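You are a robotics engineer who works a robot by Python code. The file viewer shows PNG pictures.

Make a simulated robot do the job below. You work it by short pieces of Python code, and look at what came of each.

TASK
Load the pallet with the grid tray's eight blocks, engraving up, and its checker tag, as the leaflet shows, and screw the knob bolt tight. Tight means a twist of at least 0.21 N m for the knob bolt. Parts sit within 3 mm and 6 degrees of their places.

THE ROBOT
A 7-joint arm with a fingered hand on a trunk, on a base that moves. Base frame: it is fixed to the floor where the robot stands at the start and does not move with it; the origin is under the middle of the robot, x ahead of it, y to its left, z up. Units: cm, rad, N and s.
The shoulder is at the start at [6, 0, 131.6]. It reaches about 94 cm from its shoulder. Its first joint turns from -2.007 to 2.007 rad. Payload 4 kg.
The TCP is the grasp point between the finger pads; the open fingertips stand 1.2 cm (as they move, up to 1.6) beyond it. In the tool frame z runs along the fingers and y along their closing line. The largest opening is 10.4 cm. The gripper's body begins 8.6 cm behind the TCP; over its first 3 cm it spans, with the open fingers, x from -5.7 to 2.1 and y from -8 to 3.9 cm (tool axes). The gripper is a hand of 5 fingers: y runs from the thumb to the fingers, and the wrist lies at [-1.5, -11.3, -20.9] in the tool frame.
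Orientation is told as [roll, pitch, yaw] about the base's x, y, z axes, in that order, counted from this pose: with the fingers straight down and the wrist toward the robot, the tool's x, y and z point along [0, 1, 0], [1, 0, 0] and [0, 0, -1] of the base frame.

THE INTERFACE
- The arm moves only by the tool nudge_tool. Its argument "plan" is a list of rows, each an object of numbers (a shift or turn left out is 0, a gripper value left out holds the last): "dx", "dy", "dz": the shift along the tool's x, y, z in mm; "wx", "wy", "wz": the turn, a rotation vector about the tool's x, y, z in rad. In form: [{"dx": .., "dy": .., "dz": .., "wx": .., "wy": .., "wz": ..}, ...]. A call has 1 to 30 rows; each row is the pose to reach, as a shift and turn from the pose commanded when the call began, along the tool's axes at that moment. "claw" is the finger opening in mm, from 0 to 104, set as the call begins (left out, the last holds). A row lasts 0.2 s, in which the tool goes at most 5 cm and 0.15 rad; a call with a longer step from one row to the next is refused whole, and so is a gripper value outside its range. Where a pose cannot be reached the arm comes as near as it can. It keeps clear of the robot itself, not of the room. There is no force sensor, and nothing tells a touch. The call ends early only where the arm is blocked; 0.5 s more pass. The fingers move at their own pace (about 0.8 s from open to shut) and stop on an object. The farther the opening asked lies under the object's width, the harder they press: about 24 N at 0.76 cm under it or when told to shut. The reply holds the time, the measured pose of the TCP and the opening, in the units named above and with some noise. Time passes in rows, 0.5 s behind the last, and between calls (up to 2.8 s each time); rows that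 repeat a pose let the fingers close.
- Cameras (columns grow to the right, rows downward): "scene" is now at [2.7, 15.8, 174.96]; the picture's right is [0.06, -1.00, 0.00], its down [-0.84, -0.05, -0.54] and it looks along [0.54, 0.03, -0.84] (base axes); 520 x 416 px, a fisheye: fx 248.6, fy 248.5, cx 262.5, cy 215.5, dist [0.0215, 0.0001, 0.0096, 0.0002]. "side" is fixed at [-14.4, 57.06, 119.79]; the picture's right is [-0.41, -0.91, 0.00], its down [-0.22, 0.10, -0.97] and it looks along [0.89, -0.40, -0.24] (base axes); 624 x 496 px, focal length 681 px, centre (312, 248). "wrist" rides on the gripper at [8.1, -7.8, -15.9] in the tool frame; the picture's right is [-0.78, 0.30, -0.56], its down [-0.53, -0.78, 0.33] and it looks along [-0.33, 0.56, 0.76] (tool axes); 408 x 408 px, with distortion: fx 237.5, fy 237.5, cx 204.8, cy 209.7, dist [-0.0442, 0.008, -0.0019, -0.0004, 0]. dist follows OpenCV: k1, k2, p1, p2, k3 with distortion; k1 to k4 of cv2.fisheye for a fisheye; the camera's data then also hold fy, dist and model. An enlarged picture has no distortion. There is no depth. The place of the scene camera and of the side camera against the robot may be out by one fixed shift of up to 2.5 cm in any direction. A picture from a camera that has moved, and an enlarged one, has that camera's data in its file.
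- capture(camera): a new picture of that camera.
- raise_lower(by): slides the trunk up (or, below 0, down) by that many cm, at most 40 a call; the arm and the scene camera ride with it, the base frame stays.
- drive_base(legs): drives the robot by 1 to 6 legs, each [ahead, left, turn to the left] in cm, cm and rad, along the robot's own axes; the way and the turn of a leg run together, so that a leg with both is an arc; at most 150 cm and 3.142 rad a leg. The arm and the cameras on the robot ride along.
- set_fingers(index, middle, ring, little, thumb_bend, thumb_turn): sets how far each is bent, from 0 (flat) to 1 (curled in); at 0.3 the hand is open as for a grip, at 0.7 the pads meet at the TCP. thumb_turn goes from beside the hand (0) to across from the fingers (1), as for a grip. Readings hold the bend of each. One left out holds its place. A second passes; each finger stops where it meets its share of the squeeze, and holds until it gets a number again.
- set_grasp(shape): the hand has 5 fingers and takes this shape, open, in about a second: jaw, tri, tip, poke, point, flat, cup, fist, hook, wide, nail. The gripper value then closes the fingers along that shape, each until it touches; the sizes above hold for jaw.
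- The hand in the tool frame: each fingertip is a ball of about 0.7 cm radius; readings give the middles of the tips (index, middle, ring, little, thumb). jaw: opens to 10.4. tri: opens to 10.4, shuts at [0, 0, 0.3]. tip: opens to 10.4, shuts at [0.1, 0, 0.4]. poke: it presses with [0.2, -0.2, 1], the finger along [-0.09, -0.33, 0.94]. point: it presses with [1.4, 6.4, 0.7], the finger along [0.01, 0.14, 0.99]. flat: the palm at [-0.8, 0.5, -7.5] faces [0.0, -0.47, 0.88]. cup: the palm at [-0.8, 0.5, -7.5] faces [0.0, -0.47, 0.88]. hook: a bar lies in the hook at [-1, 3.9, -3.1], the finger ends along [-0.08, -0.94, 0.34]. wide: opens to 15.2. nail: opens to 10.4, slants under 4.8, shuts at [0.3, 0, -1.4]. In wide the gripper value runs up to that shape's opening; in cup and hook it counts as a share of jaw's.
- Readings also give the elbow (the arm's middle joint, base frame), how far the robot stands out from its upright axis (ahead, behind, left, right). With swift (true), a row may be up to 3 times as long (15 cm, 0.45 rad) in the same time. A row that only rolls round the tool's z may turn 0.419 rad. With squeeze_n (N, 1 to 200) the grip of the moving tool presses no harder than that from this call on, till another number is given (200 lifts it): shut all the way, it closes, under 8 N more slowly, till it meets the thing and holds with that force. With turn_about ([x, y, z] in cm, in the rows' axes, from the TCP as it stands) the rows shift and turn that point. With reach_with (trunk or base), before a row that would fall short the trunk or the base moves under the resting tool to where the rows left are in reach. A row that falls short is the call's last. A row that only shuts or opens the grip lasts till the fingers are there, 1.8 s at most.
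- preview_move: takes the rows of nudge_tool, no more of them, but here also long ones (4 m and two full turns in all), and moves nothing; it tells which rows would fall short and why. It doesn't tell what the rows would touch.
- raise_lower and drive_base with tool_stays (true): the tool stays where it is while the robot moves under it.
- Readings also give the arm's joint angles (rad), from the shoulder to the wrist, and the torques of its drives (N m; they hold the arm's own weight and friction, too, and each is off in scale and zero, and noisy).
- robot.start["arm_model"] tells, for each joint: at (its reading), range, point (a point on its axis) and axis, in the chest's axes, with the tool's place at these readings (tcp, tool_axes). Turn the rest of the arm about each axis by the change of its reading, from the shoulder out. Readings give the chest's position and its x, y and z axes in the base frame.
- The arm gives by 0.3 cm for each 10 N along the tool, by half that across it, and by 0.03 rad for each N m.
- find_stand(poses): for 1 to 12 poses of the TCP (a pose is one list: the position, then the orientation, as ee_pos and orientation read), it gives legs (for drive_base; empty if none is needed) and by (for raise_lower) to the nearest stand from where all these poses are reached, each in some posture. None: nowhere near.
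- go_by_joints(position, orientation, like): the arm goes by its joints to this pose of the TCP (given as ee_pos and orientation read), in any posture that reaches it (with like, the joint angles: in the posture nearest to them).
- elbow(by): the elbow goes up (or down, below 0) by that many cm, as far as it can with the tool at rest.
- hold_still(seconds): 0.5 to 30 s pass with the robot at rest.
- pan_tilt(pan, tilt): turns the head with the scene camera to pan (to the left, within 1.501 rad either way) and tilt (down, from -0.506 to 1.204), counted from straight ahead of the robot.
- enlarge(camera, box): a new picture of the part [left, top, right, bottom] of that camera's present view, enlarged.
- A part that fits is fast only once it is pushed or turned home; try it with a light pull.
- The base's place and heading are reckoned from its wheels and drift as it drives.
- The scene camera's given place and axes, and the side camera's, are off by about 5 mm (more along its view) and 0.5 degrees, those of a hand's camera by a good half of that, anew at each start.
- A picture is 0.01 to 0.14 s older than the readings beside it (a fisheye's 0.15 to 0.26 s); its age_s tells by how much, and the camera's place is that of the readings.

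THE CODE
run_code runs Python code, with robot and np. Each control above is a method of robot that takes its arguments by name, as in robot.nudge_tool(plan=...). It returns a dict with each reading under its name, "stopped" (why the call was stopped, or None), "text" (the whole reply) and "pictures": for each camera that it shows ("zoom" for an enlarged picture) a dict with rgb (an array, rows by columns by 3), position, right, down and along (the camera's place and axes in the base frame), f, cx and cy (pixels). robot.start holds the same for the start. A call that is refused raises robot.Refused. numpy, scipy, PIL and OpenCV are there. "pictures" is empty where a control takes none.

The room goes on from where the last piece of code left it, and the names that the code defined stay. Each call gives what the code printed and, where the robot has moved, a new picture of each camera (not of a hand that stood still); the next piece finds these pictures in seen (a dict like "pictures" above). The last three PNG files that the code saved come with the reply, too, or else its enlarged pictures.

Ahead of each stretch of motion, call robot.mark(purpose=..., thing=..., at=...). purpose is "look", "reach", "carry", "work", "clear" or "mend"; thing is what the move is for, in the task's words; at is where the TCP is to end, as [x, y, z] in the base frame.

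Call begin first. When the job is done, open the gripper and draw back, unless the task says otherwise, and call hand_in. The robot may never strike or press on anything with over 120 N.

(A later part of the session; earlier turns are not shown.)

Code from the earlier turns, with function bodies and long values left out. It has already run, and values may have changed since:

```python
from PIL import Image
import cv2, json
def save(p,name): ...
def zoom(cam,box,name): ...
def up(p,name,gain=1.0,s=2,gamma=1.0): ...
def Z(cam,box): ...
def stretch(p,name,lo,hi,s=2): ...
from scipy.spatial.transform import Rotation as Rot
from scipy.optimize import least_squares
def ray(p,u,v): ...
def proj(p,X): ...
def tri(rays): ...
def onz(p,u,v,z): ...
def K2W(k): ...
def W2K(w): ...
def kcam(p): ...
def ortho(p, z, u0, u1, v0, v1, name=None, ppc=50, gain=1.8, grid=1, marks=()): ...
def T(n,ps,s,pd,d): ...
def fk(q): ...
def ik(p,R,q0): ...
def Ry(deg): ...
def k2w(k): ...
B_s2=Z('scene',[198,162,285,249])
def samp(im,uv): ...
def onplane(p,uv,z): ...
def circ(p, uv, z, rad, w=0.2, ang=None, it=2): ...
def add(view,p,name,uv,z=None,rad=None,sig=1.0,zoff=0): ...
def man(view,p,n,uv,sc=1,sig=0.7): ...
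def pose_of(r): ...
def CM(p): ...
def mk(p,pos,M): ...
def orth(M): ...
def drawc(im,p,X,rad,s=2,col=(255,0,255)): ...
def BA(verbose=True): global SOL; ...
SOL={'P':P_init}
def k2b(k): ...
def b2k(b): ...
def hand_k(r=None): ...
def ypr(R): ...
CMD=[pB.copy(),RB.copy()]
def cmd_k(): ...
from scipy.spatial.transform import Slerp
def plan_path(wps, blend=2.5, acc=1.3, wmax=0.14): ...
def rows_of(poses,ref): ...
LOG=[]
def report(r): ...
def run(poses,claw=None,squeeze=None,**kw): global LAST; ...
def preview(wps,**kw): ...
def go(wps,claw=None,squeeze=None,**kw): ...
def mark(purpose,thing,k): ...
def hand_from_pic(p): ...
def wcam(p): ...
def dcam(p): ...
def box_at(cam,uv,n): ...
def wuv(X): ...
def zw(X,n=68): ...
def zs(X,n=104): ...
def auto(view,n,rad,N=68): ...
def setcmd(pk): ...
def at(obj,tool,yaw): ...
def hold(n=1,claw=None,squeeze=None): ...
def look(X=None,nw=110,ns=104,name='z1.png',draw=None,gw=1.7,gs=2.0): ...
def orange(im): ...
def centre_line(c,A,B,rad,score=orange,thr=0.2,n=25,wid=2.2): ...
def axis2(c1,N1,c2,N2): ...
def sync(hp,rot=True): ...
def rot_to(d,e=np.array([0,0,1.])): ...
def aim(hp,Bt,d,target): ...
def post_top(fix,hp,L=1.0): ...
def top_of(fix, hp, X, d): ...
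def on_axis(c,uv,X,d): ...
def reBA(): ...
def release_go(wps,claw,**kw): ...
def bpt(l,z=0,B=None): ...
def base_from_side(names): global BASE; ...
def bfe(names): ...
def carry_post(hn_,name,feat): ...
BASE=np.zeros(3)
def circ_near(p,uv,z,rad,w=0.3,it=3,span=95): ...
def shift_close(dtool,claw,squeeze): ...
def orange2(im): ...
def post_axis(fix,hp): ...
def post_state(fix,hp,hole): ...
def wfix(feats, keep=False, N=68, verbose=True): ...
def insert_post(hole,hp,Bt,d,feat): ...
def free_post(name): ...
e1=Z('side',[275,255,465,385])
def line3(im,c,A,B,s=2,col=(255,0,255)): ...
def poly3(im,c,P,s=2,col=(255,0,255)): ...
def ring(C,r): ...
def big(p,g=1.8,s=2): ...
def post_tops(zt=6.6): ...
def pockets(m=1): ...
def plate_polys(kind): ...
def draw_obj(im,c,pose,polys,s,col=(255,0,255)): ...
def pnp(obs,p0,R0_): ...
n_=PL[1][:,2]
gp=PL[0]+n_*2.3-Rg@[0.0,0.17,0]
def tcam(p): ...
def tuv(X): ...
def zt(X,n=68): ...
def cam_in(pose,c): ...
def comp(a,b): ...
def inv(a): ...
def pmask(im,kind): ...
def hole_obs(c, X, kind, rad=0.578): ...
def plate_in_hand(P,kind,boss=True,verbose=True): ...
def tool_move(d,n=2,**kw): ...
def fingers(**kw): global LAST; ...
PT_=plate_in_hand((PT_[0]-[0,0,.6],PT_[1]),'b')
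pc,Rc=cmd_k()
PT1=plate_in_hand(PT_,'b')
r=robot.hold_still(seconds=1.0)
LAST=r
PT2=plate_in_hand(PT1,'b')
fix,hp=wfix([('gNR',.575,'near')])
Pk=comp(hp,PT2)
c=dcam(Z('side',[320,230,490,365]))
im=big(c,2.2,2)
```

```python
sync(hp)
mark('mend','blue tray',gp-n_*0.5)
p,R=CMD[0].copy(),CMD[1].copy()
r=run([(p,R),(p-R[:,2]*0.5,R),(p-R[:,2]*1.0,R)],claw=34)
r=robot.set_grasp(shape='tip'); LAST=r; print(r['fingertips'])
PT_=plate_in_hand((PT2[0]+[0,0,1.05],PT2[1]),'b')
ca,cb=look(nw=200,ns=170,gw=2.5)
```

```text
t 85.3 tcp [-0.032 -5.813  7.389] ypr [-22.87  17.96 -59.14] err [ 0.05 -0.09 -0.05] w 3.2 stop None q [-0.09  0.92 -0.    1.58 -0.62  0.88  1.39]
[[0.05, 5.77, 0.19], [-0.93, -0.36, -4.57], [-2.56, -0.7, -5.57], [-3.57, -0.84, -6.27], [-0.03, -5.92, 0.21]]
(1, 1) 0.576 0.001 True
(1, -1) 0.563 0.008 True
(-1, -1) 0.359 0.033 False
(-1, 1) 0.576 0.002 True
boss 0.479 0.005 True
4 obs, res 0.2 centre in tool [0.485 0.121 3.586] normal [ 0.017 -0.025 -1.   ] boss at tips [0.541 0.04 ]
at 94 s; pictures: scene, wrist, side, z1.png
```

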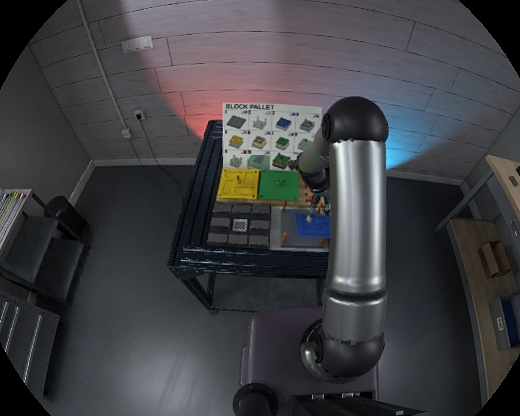

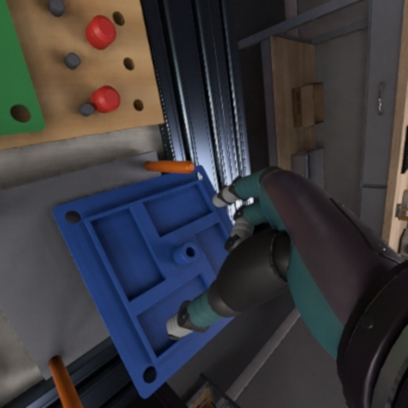

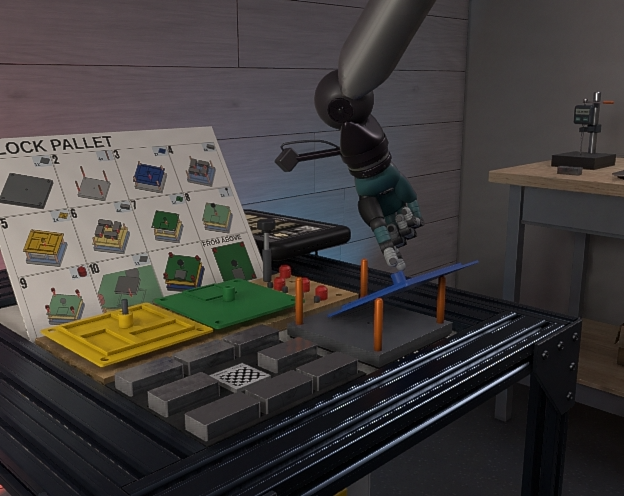

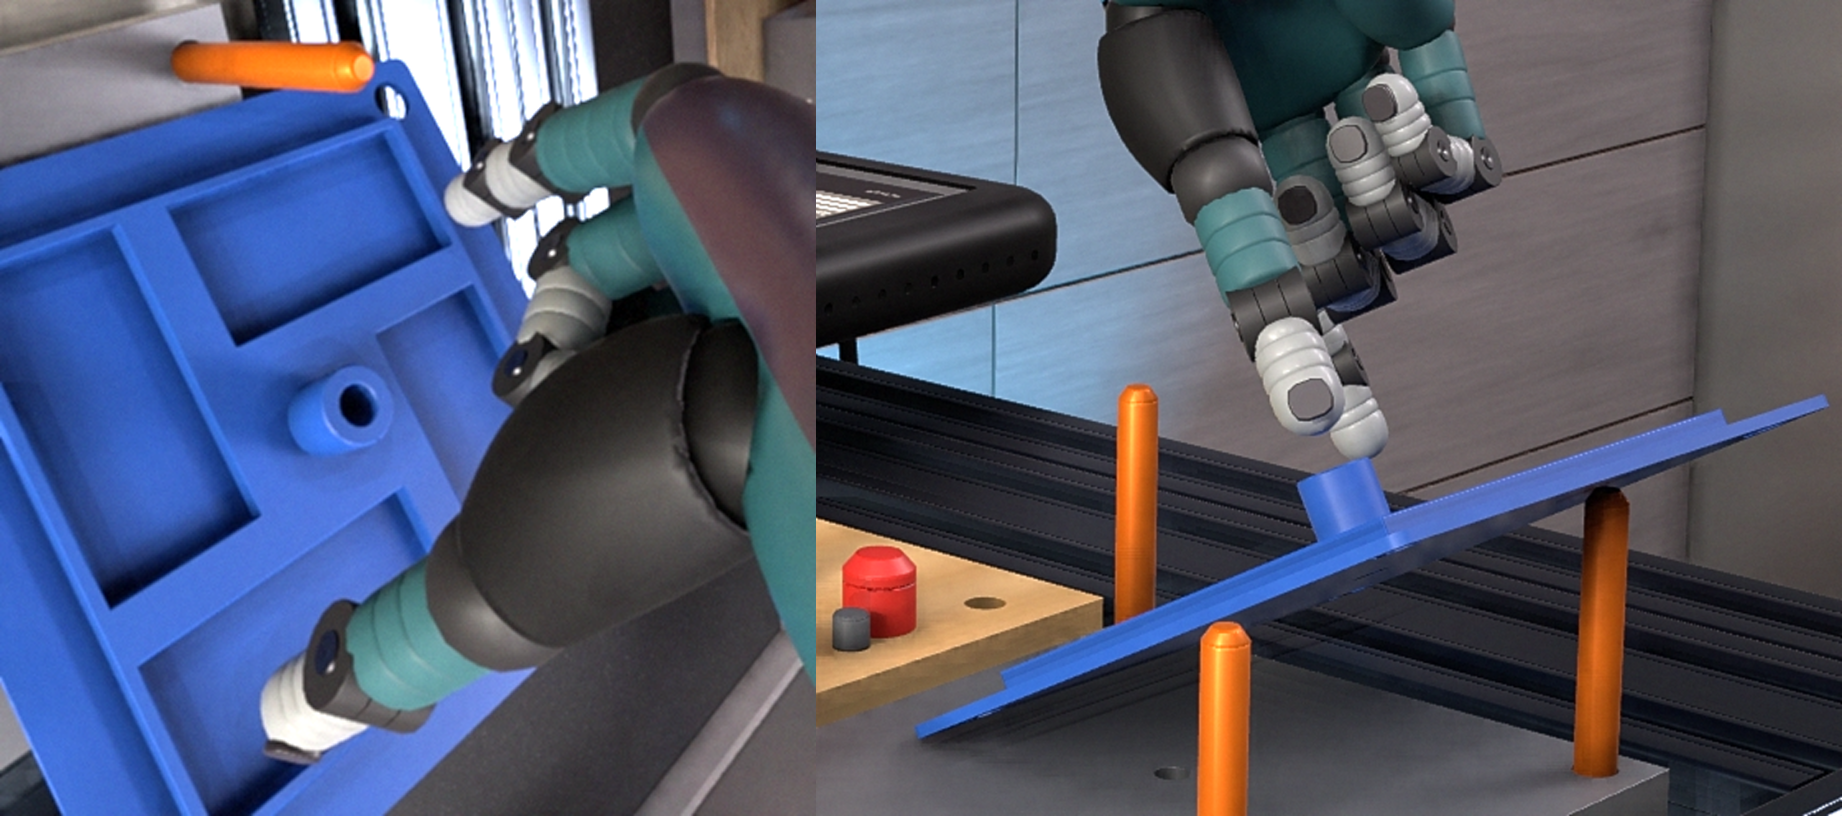

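```python
p,R=CMD[0].copy(),CMD[1].copy()
d_=np.array([0.48,0.1,1.85])
r=run([(p+R@(d_*[1,1,t]),R) for t in (0.15,0.4,0.7,0.9,1)],claw=26); print(r['fingertips'])
PT_=plate_in_hand((PT_[0]-d_,PT_[1]),'b')
def tip_overlay(name='z1.png',rads=((0,.7),(4,.78))):
    a=zt([0,0,.4],80); im=big(a,2.5); f=np.array(LAST['fingertips'])
    for i,rad in rads: drawc(im,a,f[i],rad)
    X=hand_k()[0]; b=dcam(zs(X,104)); Bq=cv2.resize(big(b,2.2),(1026,816),interpolation=cv2.INTER_AREA)
    Image.fromarray(np.hstack([im,Bq])).save(name)
tip_overlay()
```

```text
t 97.5 tcp [-0.459 -5.47   5.539] ypr [-22.87  17.79 -58.97] err [ 0.11 -0.02 -0.07] w 2.57 stop None q [-0.09  0.96  0.01  1.58 -0.65  0.85  1.43]
[[0.14, 1.04, 0.17], [-0.95, -0.36, -5.06], [-2.5, -0.74, -5.74], [-3.55, -0.75, -6.56], [0.04, -1.8, 0.08]]
(1, 1) 0.576 0.0 True
(1, -1) 0.57 0.008 True
(-1, -1) 0.741 0.063 False
(-1, 1) 0.577 0.001 True
boss 0.458 0.003 True
4 obs, res 0.5 centre in tool [ 0.016 -0.286  1.701] normal [ 0.023 -0.027 -0.999] boss at tips [ 0.048 -0.323]
at 98 s; pictures: scene, wrist, side, z1.png
```

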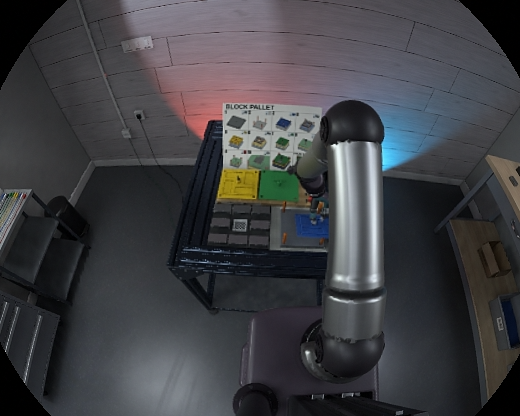

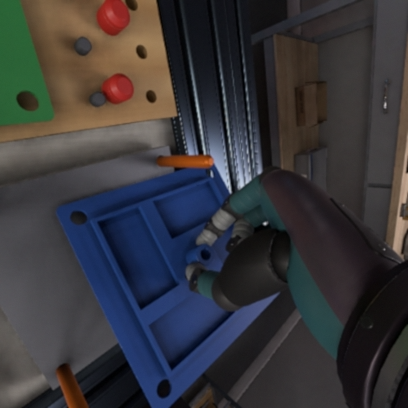

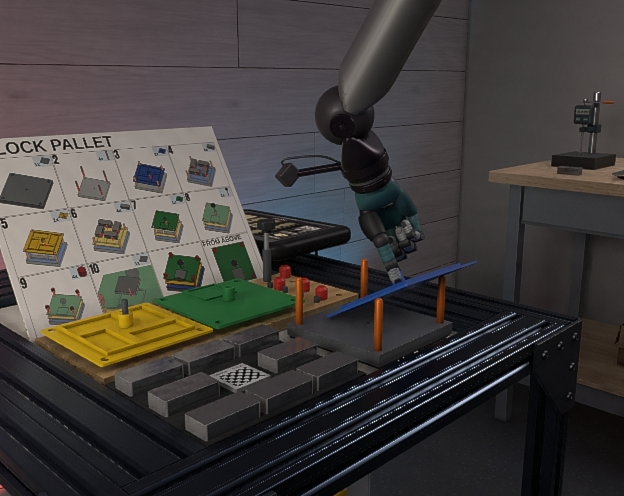

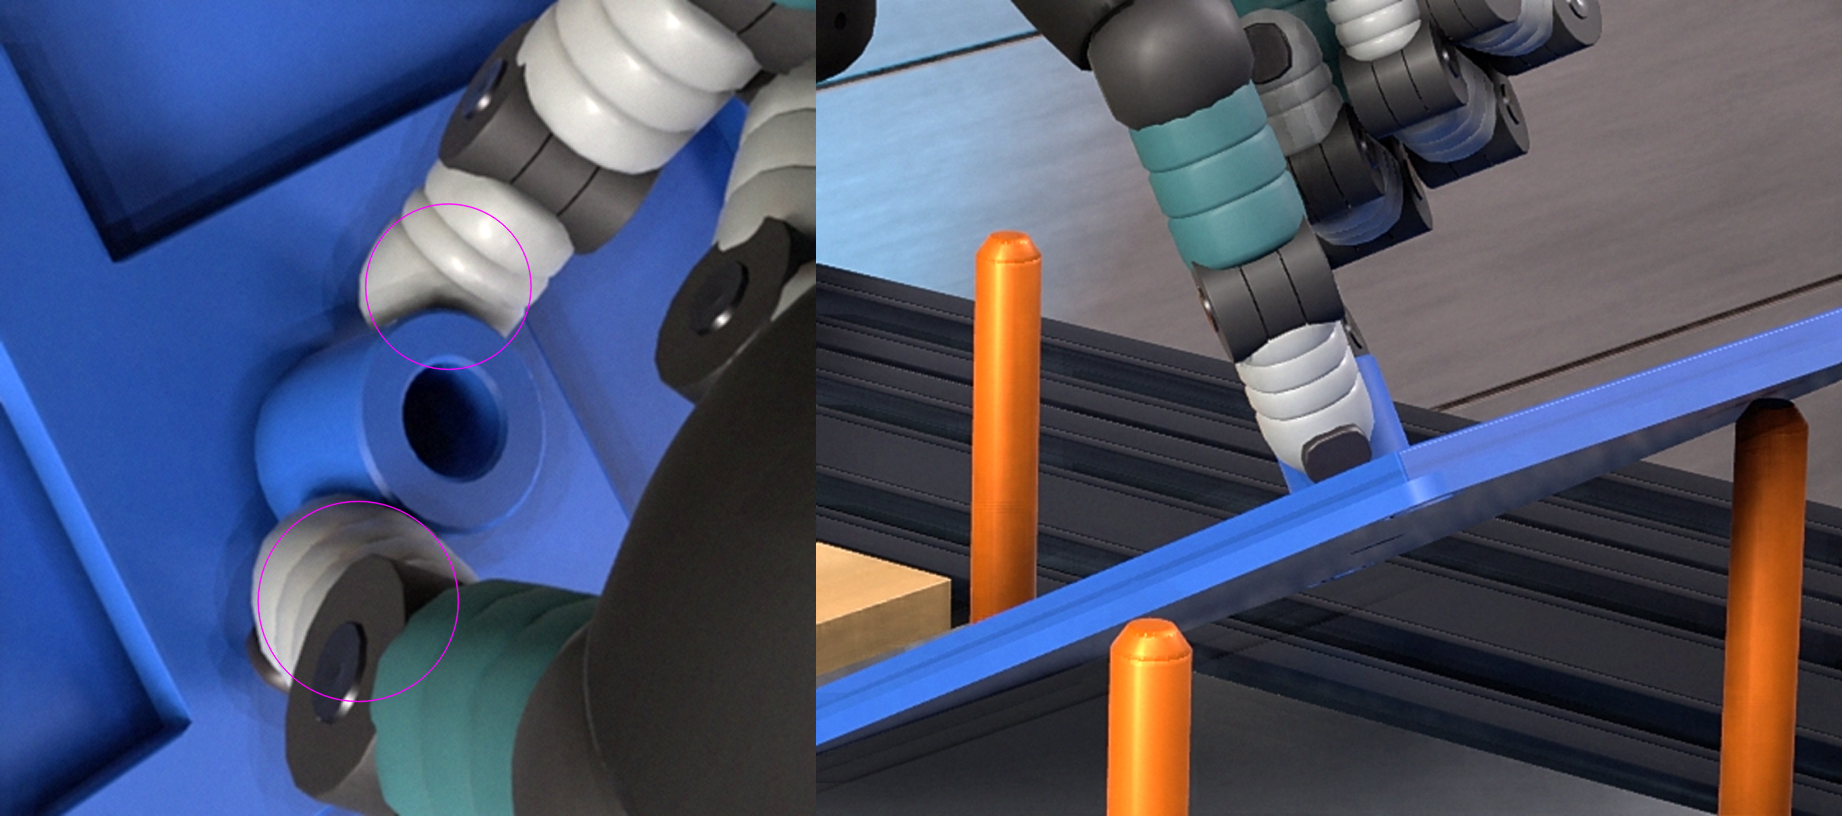

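```python
r=hold(1,claw=0,squeeze=14); print(r['fingertips'],r['bend'])
PT0=plate_in_hand(PT_,'b',verbose=False)
pc,Rc=cmd_k()
r=go([(pc+[-0.15,0,0.9],None,0.3)]); print(r['fingertips'],r['bend'])
PT1=plate_in_hand(PT0,'b',verbose=False)
tip_overlay()
```

```text
t 98.6 tcp [-0.496 -5.51   5.579] ypr [-22.93  17.79 -59.03] err [ 0.07 -0.06 -0.03] w 1.97 stop None q [-0.09  0.96  0.01  1.58 -0.65  0.85  1.43]
[[0.22, 1.14, 0.28], [-0.74, -0.39, -5.64], [-2.48, -0.58, -6.28], [-3.55, -0.73, -6.78], [0.04, -1.59, 0.23]] [0.68, 0.99, 1.0, 1.0, 0.62, 1.0]
3 obs, res 0.0 centre in tool [ 0.12  -0.093  1.748] normal [ 0.016 -0.032 -0.999] boss at tips [ 0.142 -0.138]
t 99.8 tcp [-0.608 -5.468  6.4  ] ypr [-22.93  17.79 -59.03] err [ 0.11 -0.02 -0.11] w 1.87 stop None q [-0.09  0.94  0.01  1.6  -0.64  0.86  1.42]
[[0.26, 1.2, 0.26], [-0.78, -0.28, -6.03], [-2.52, -0.5, -6.54], [-3.65, -0.65, -7.09], [0.1, -1.51, 0.17]] [0.68, 1.0, 1.0, 1.0, 0.62, 1.0]
3 obs, res 0.0 centre in tool [ 0.307 -0.101  1.79 ] normal [-0.076 -0.012 -0.997] boss at tips [ 0.197 -0.118]
at 100 s; pictures: scene, wrist, side, z1.png
```

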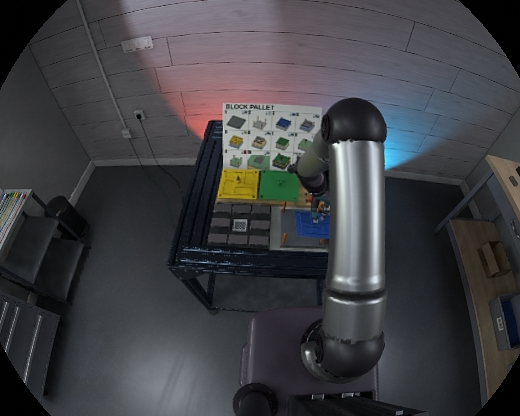

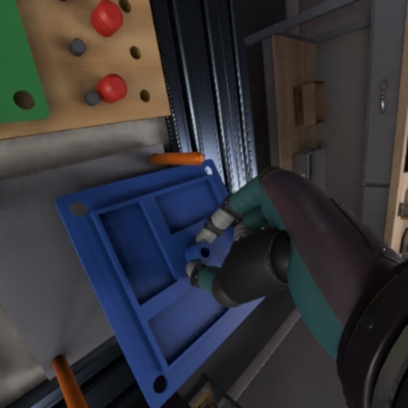

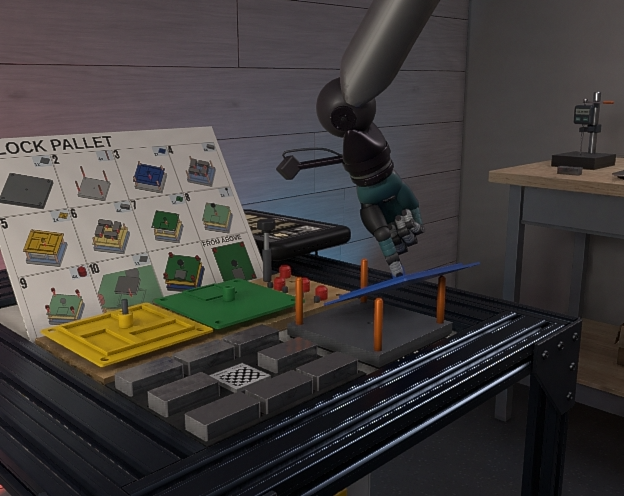

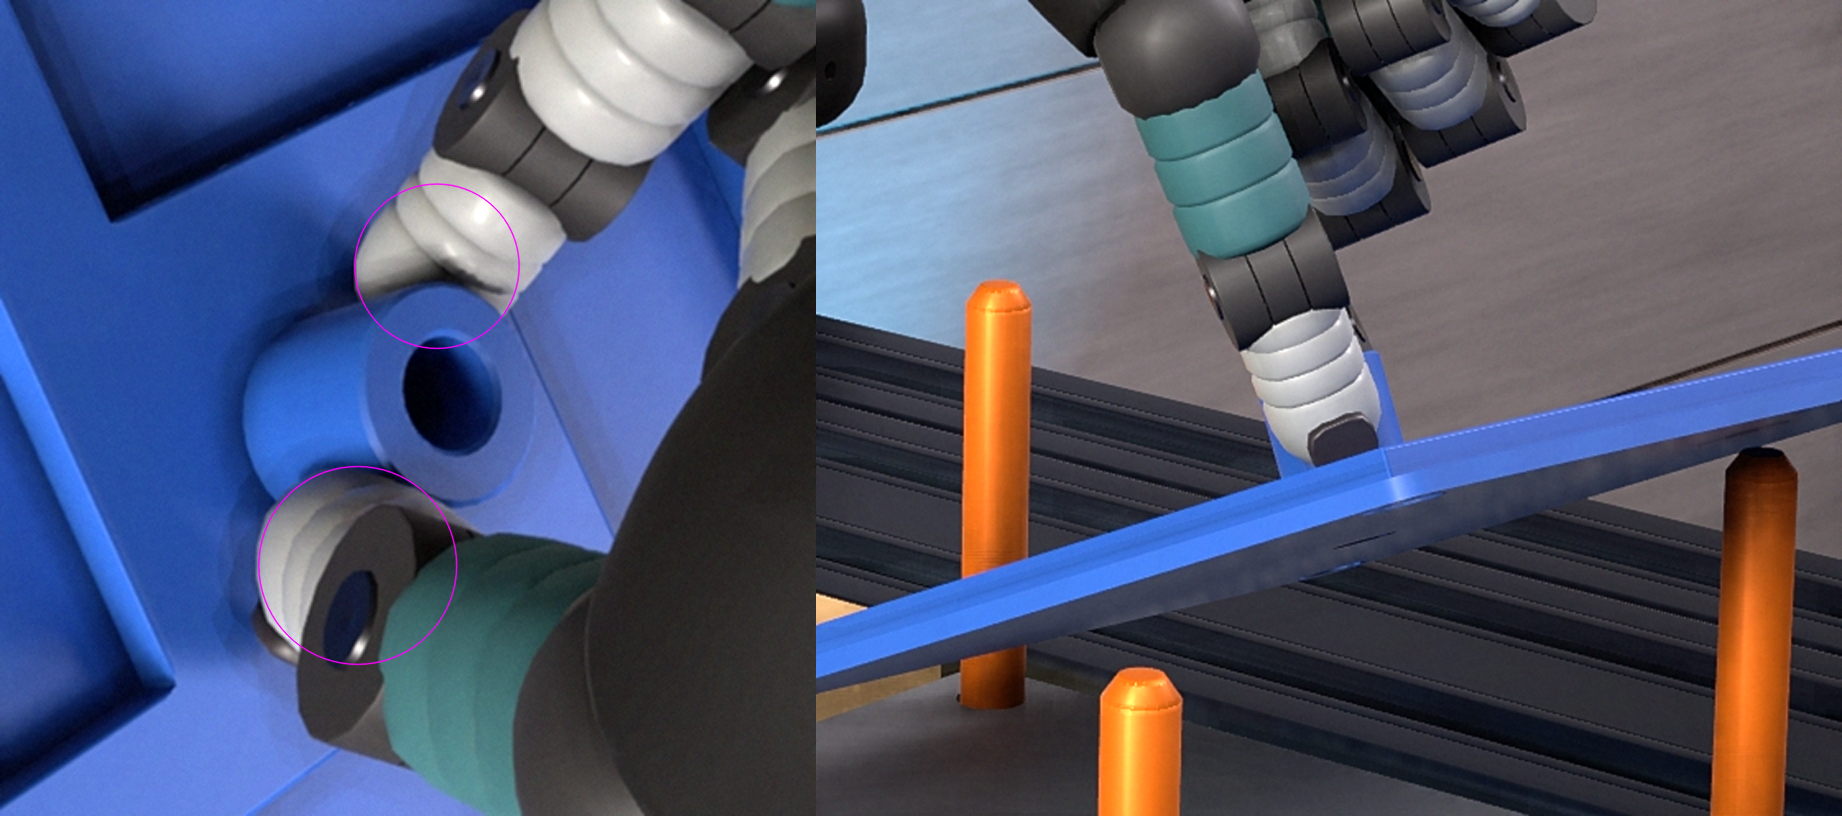

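```python
pc,Rc=cmd_k(); Rl=Ry(-50)
Rm=Slerp([0,1],Rot.from_matrix([Rc,Rl]))(0.45).as_matrix()
mark('carry','blue tray',bpt('C',2.2))
r=go([([-2.1,-5.4,8.3],Rm,0.8),([-2.7,-5.3,10.6],Rl,0.8)],blend=0.8,acc=0.5); print(r['fingertips'])
PT1=plate_in_hand(PT1,'b')
Pk=comp(hand_k(),PT1); print(Pk[0],Rot.from_matrix(Pk[1]).as_euler('xyz',degrees=True))
ca,cb=look(nw=300,ns=190,gw=2.2)
```

```text
t 101.7 tcp [-2.642 -5.344 10.57 ] ypr [  0.05  -0.03 -50.26] err [ 0.06 -0.04 -0.03] w 1.86 stop None q [-0.66  0.79 -0.61  2.1  -1.22  0.17  2.34]
[[0.26, 1.2, 0.26], [-0.78, -0.28, -6.03], [-2.61, -0.52, -6.49], [-3.65, -0.65, -7.09], [0.2, -1.48, 0.16]]
(1, 1) 0.58 0.003 True
(1, -1) 0.54 0.009 True
(-1, -1) 0.586 0.075 False
(-1, 1) 0.574 0.004 True
boss 0.458 0.002 True
4 obs, res 0.6 centre in tool [ 0.257 -0.093  1.787] normal [-0.014 -0.015 -1.   ] boss at tips [ 0.236 -0.114]
[-2.503 -5.108  8.783] [-0.109 -1.212 -0.167]
at 102 s; pictures: scene, wrist, side, z1.png
```

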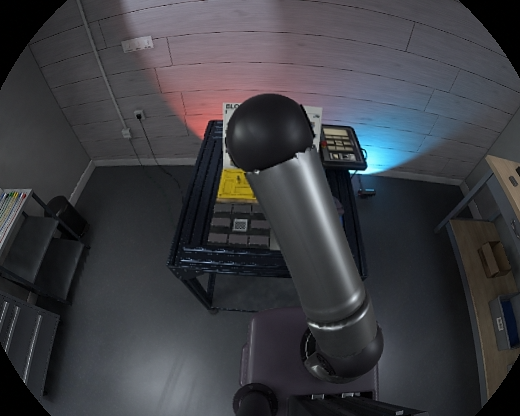

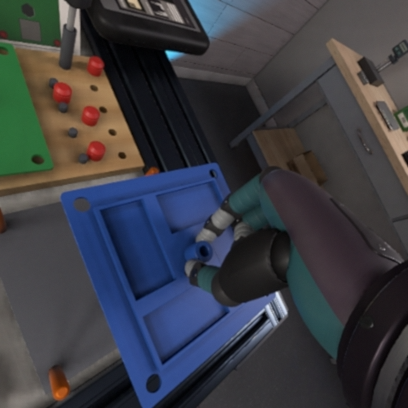

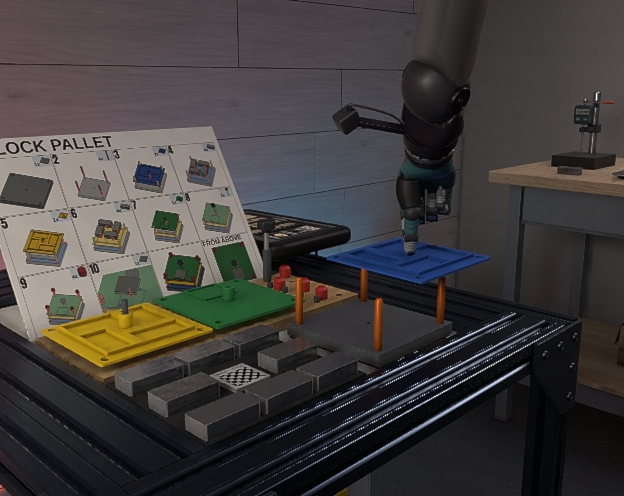

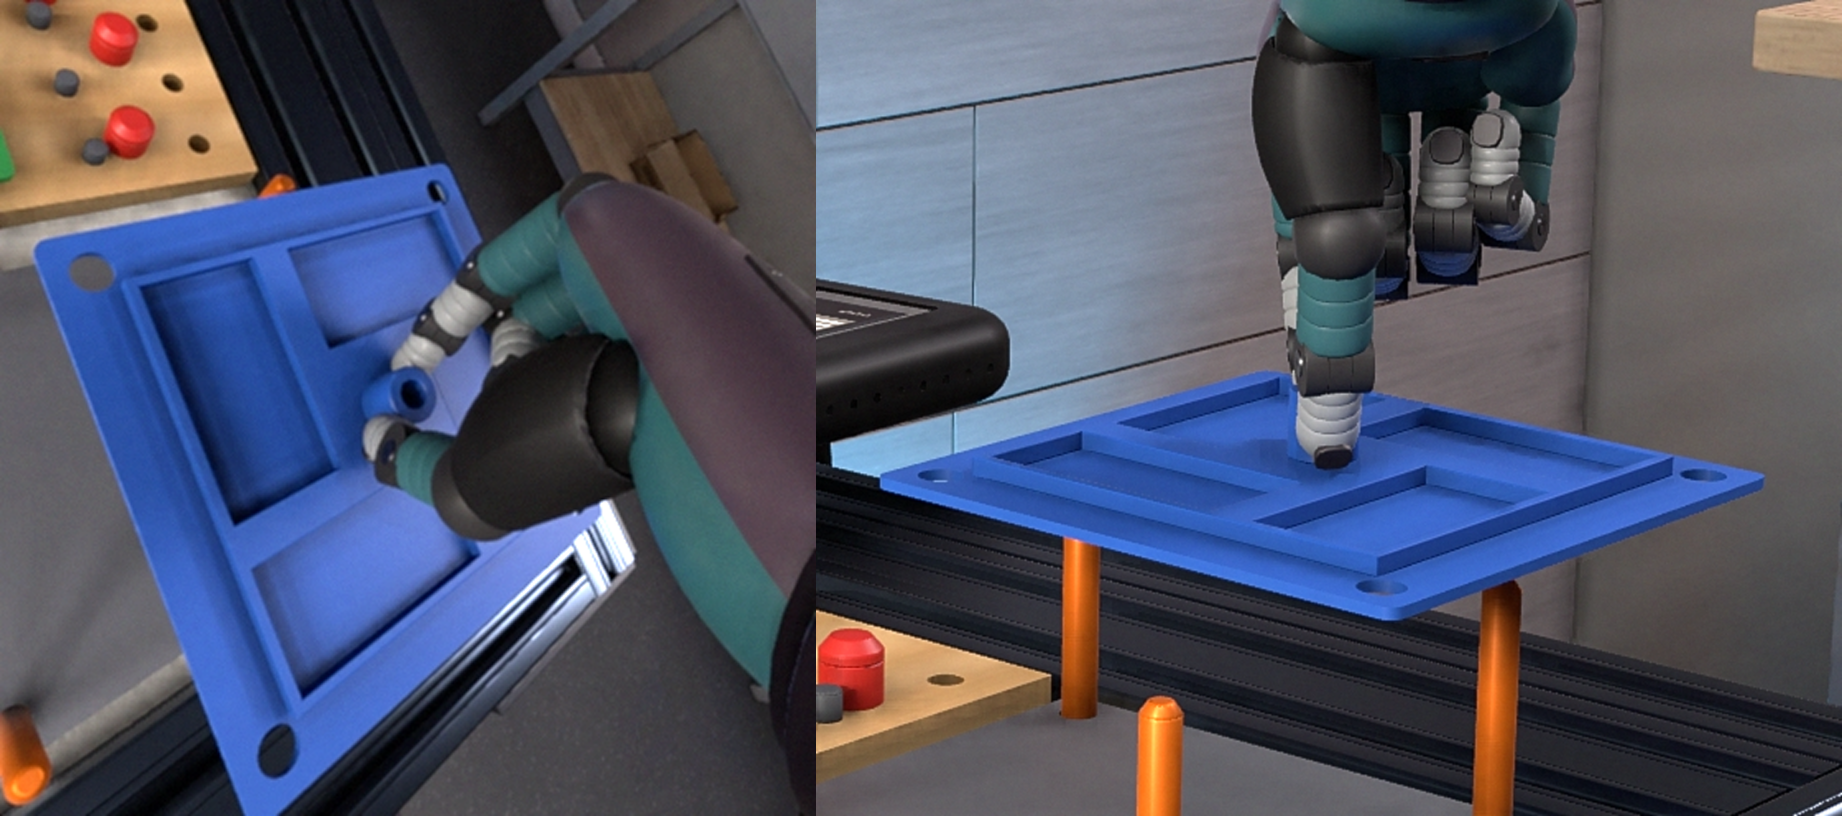

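```python
BREF=(dcam(e1),BASE.copy())
def base_check(update=True):
    global BASE
    c0,B0=BREF; c1=dcam(Z('side',[275,255,465,385])); g0_=c0['rgb'].astype(np.float32).mean(-1); g1=c1['rgb'].astype(np.float32).mean(-1); ob=[]
    for l,z in [((8,8),-1.3),((-8,8),-1.3),((-8,-8),-1.3)]:
        u=proj(c0,bpt(l,z,B0)); x,y=int(u[0]),int(u[1]); T_=g0_[y-16:y+17,x-18:x+19]
        S_=g1[y-36:y+37,max(0,x-38):x+39]; m=cv2.matchTemplate(S_,T_,cv2.TM_CCOEFF_NORMED); j,i=np.unravel_index(m.argmax(),m.shape)
        def sub(a,b,c): return 0.5*(a-c)/(a-2*b+c)
        dx=i+sub(m[j,i-1],m[j,i],m[j,i+1])+max(0,x-38)-(x-18); dy=j+sub(m[j-1,i],m[j,i],m[j+1,i])-20
        ob.append((l,z,u+[dx,dy],m.max()))
    s=least_squares(lambda x:np.concatenate([(proj(c1,bpt(l,z,x))-u)*(w>0.7) for l,z,u,w in ob]),B0)
    print('base',s.x[:2],np.degrees(s.x[2]).round(2),'match',[round(float(o[3]),2) for o in ob],'res',abs(s.fun).max().round(2))
    if update: BASE=s.x
base_check()
def Rz(a): return Rot.from_euler('z',a).as_matrix()
def hand_for(Pt,target): return comp(target,inv(Pt))
fix,hp=wfix([('gNR',.575,'near'),('gFR',.575,'near')])
sync(hp)
p,R=hand_for(PT1,(bpt('C',6.6+0.3+0.45),Rz(BASE[2]))); print(p,ypr(R))
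r=go([(p+[0,0,1.2],R,1.2),(p,R,0.6)],blend=0.6,acc=0.5); print(r['fingertips'])
PT1=plate_in_hand(PT1,'b',verbose=False)
fix,hp=wfix([('gNR',.575,'near'),('gFR',.575,'near'),('gNL',.575,'near'),('gFL',.575,'near')])
Pk=comp(hp,PT1); print(Pk[0]-bpt('C'),Rot.from_matrix(Pk[1]).as_euler('xyz',degrees=True))
def corner_views(Pk,fix,kind,name='z1.png'):
    ims=[]
    for n in ('FL','NL','FR'):
        c=fix(zw(bpt(n,6.6),68)); im=big(c,2.4,1); poly3(im,c,ring(bpt(n,6.6),.27),1); ims.append(im)
    top=np.hstack(ims); ims=[]
    for n in ('FL','NL','NR'):
        c=dcam(zs(bpt(n,6.6),104)); im=big(c,2.2,1); draw_obj(im,c,Pk,plate_polys(kind)[1:5],1); ims.append(im[44:452,108:516])
    Image.fromarray(np.vstack([top,np.hstack(ims)])).save(name)
corner_views(Pk,fix,'b')
```

```text
base [-0.133 -0.152] 0.74 match [0.98, 0.99, 1.0] res 0.37
gNR [ 7.7 -3. ] 0.57 0.005 True
1 feat; hand [-2.657 -5.356 10.573] [ -0.04   0.05 -50.05] vs cmd [ 0.04 -0.06 -0.03] dx [-0.014  0.047 -0.015  0.     0.     0.001] res 0.1
[-0.231 -0.393  9.139] [ -0.809   0.834 -49.357]
t 103.7 tcp [-0.165 -0.325  9.221] ypr [ -0.69   1.06 -49.74] err [0.07 0.07 0.08] w 1.86 stop None q [-0.6   0.81 -0.41  1.97 -1.05  0.34  2.19]
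[[0.26, 1.2, 0.26], [-0.78, -0.28, -6.03], [-2.61, -0.52, -6.49], [-3.65, -0.65, -7.09], [0.2, -1.48, 0.16]]
4 obs, res 0.9 centre in tool [ 0.27  -0.089  1.751] normal [-0.018 -0.014 -1.   ] boss at tips [ 0.245 -0.109]
gNR [2.8 1.6] 0.569 0.005 True
gFR [1.4 2.7] 0.581 0.004 True
2 feat; hand [-0.221 -0.344  9.215] [ -0.7    1.02 -49.64] vs cmd [0.01 0.05 0.08] dx [-0.015  0.017 -0.001  0.    -0.001 -0.001] res 0.2
[0.023 0.06  7.463] [ 0.367 -0.125  0.262]
at 104 s; pictures: scene, wrist, side, z1.png
```

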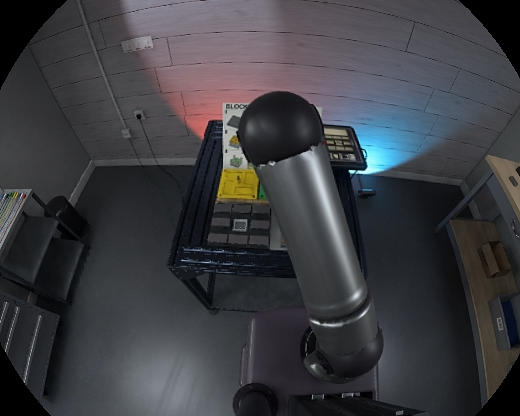

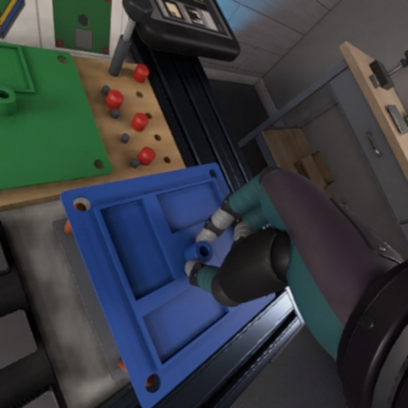

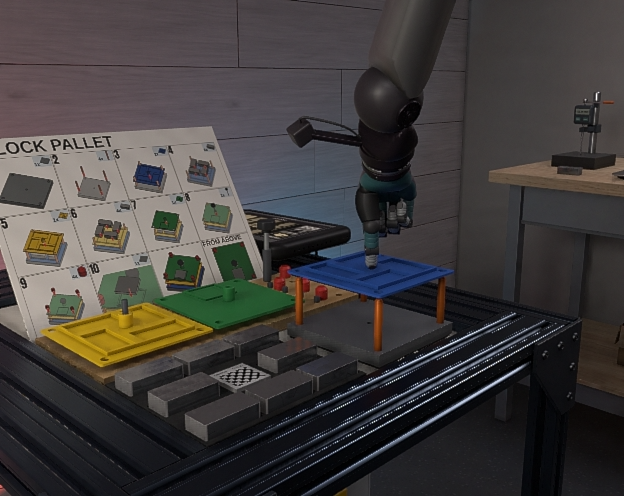

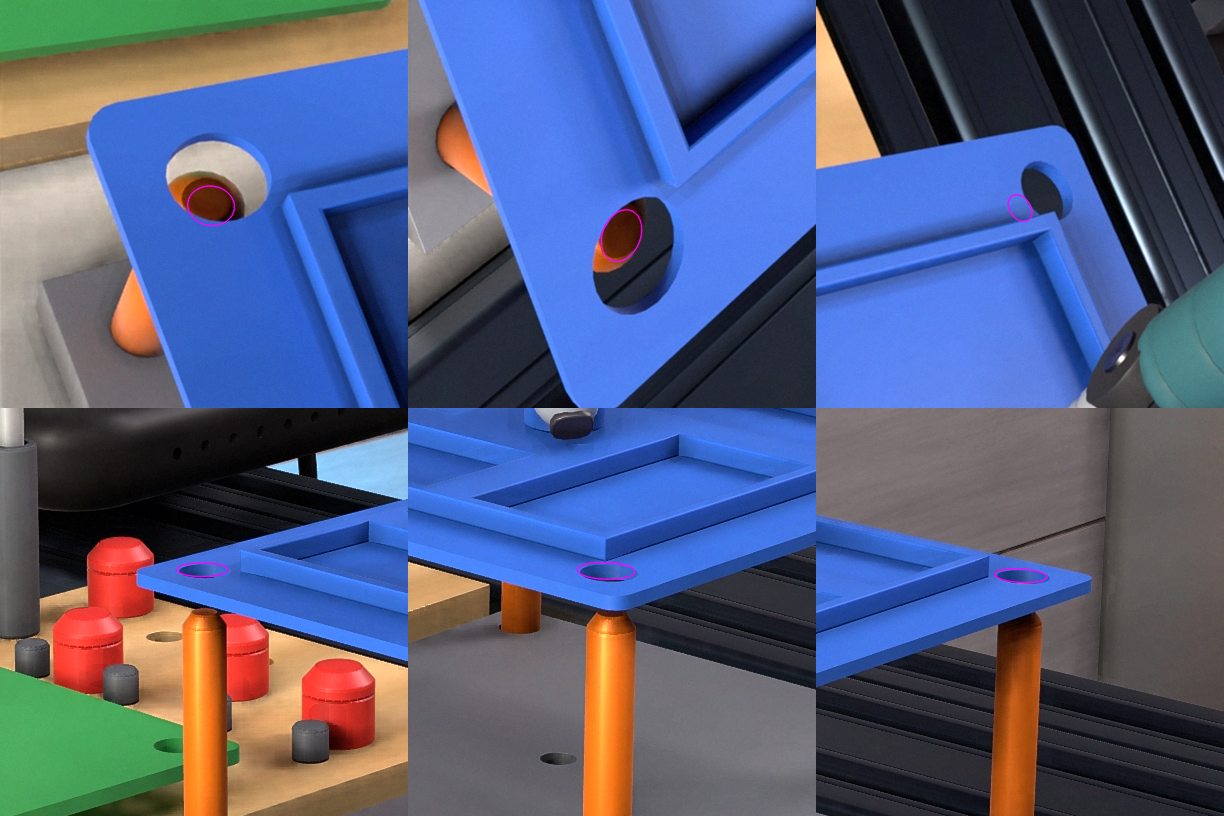

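```python
def thread_plate(Pt,Pk,hp,kind,zfinal,rot=0):
    sync(hp); Rt=Rz(BASE[2]+rot)
    p,R=hand_for(Pt,(bpt('C',7.05),Rt))
    go([(p,R,0.3),(p-[0,0,1.5],R,0.4)],blend=0)
    P2=plate_in_hand(Pt,kind,verbose=False); dP=np.linalg.norm(P2[0]-Pt[0]); dA=np.degrees(Rot.from_matrix(P2[1]@Pt[1].T).magnitude()); print('moved in hand',dP.round(2),dA.round(2))
    assert dP<0.3 and dA<2.0
    r=go([(p-[0,0,7.05-zfinal-0.6],R,0.9),(p-[0,0,7.05-zfinal],R,0.35)],blend=0,acc=0.6)
    P3=plate_in_hand(P2,kind,verbose=False); Pk=comp(hand_k(),P3); print(Pk[0]-bpt('C'),Rot.from_matrix(Pk[1]).as_euler('xyz',degrees=True))
    return P3
PT3=thread_plate(PT1,Pk,hp,'b',0.33)
base_check()
ca,cb=look(bpt('C',2),nw=330,ns=190,gw=2.2)
```

```text
t 105.4 tcp [ 0.027 -0.407  7.171] ypr [ -1.15   0.55 -49.11] err [ 0.27 -0.01 -0.13] w 1.86 stop None q [-0.64  0.88 -0.45  1.95 -1.08  0.29  2.26]
4 obs, res 0.5 centre in tool [ 0.267 -0.09   1.769] normal [-0.016 -0.017 -1.   ] boss at tips [ 0.245 -0.114]
moved in hand 0.02 0.18
t 107.3 tcp [-0.16  -0.443  2.121] ypr [ -1.15   0.66 -49.  ] err [ 0.08 -0.05  0.04] w 1.79 stop None q [-0.72  1.08 -0.55  1.91 -1.09  0.16  2.4 ]
2 obs, res 0.0 centre in tool [ 0.218 -0.109  1.786] normal [-0.02  -0.007 -1.   ] boss at tips [ 0.19  -0.118]
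[ 0.026 -0.073  0.333] [0.195 0.202 0.627]
base [-0.131 -0.154] 0.74 match [0.98, 0.99, 0.99] res 0.37
at 107 s; pictures: scene, wrist, side, z1.png
```

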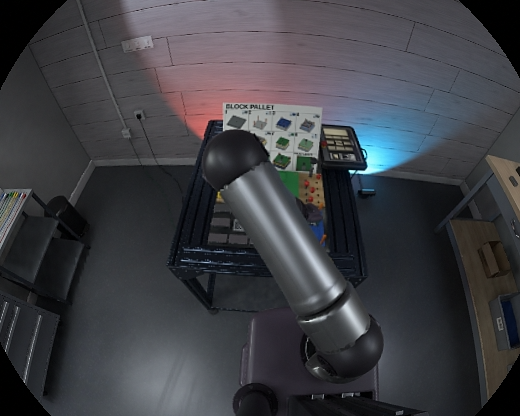

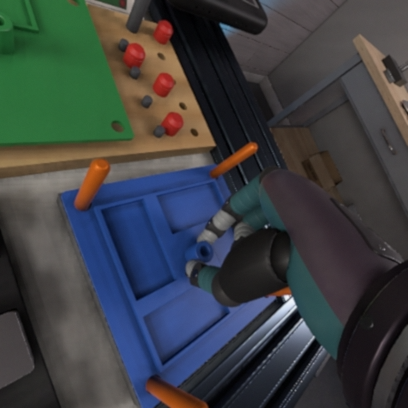

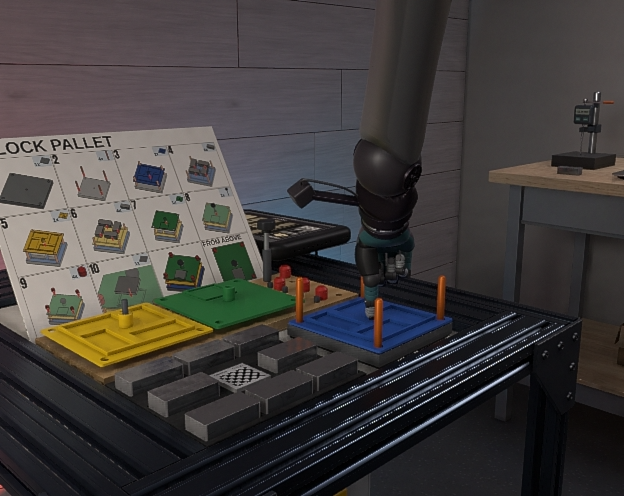

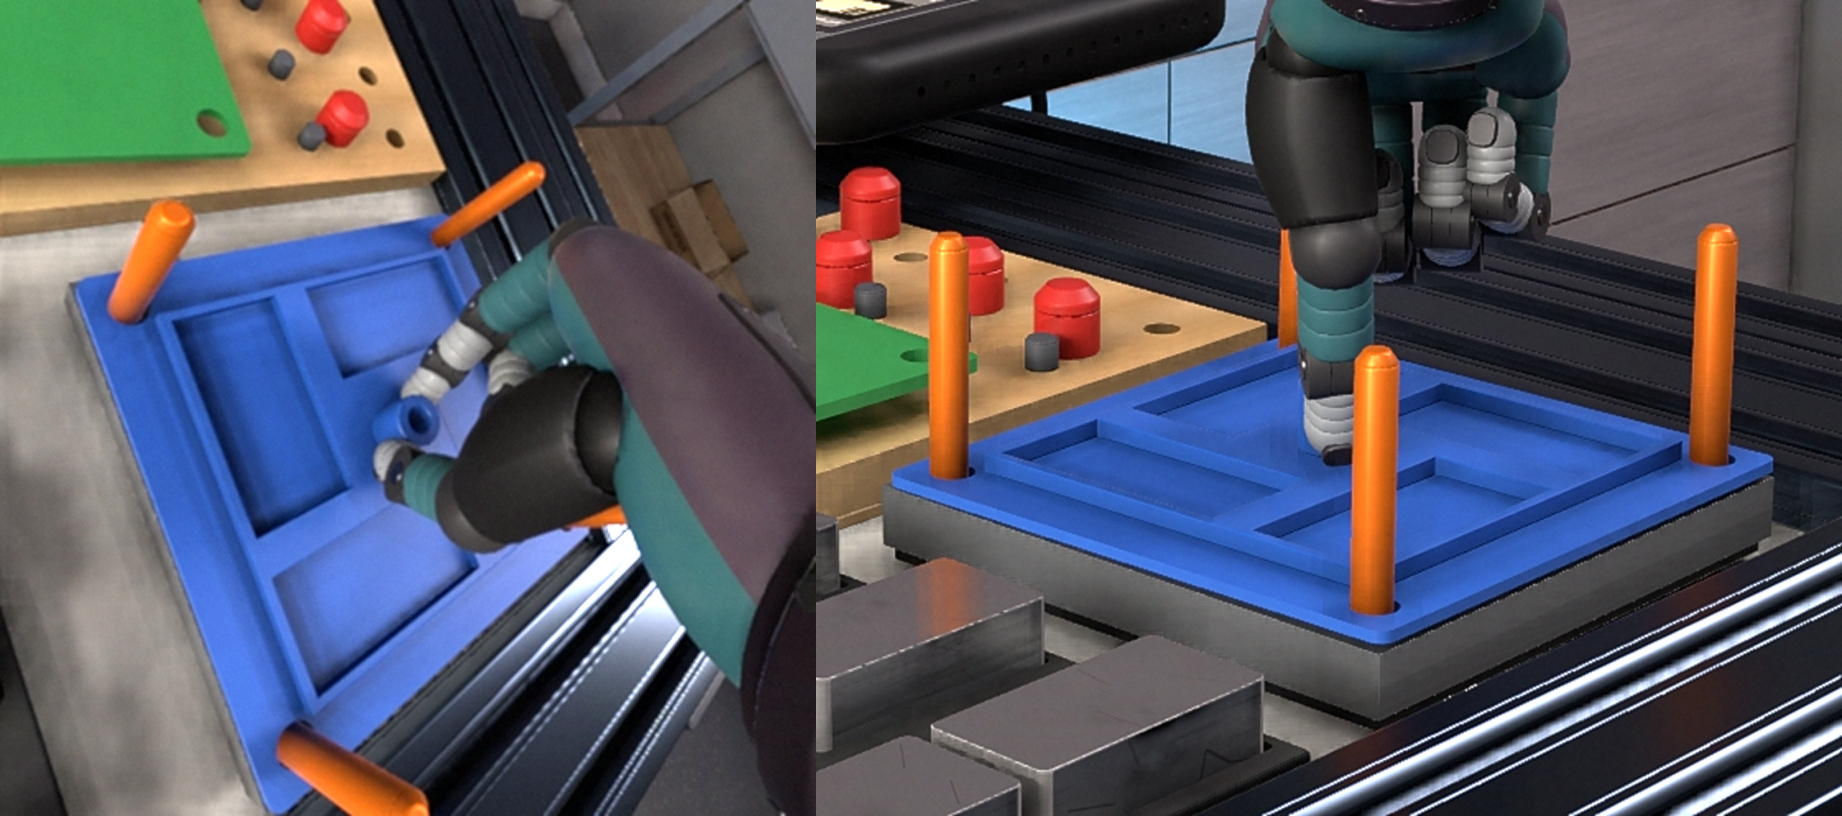

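```python
pc,Rc=cmd_k()
r=go([(pc-[0,0,0.12],None,0.3)])
mark('clear','blue tray',pc+[0,0,7])
r=release_go([(pc+[0,0,7.2],None,2.2)],40); print(r['fingertips'])
cS=mk(B_s2,*SOL['C']['sB'])
ortho(cS,1.15,-11,10,10,36,'z1.png',ppc=42,gain=2.2)
c2=dcam(Z('side',[105,310,365,450])); ortho(c2,1.15,-11,10,10,36,'z2.png',ppc=42,gain=2.2)
ca,cb=look(bpt('C',1),nw=330,ns=190,gw=2.2,name='z3.png')
```

```text
t 108.0 tcp [-0.242 -0.433  2.011] ypr [ -1.15   0.55 -49.  ] err [-0.   -0.04  0.05] w 1.79 stop None q [-0.73  1.08 -0.55  1.91 -1.09  0.16  2.41]
t 110.5 tcp [-0.219 -0.496  9.091] ypr [ -1.15   0.55 -49.11] err [ 0.02 -0.1  -0.19] w 4.01 stop None q [-0.62  0.82 -0.43  1.97 -1.05  0.33  2.19]
[[-0.02, 2.73, 0.37], [-0.95, -0.39, -4.84], [-2.54, -0.68, -5.62], [-3.62, -0.8, -6.14], [-0.05, -2.81, 0.3]]
at 110 s; pictures: scene, wrist, side, z1.png, z2.png, z3.png
```

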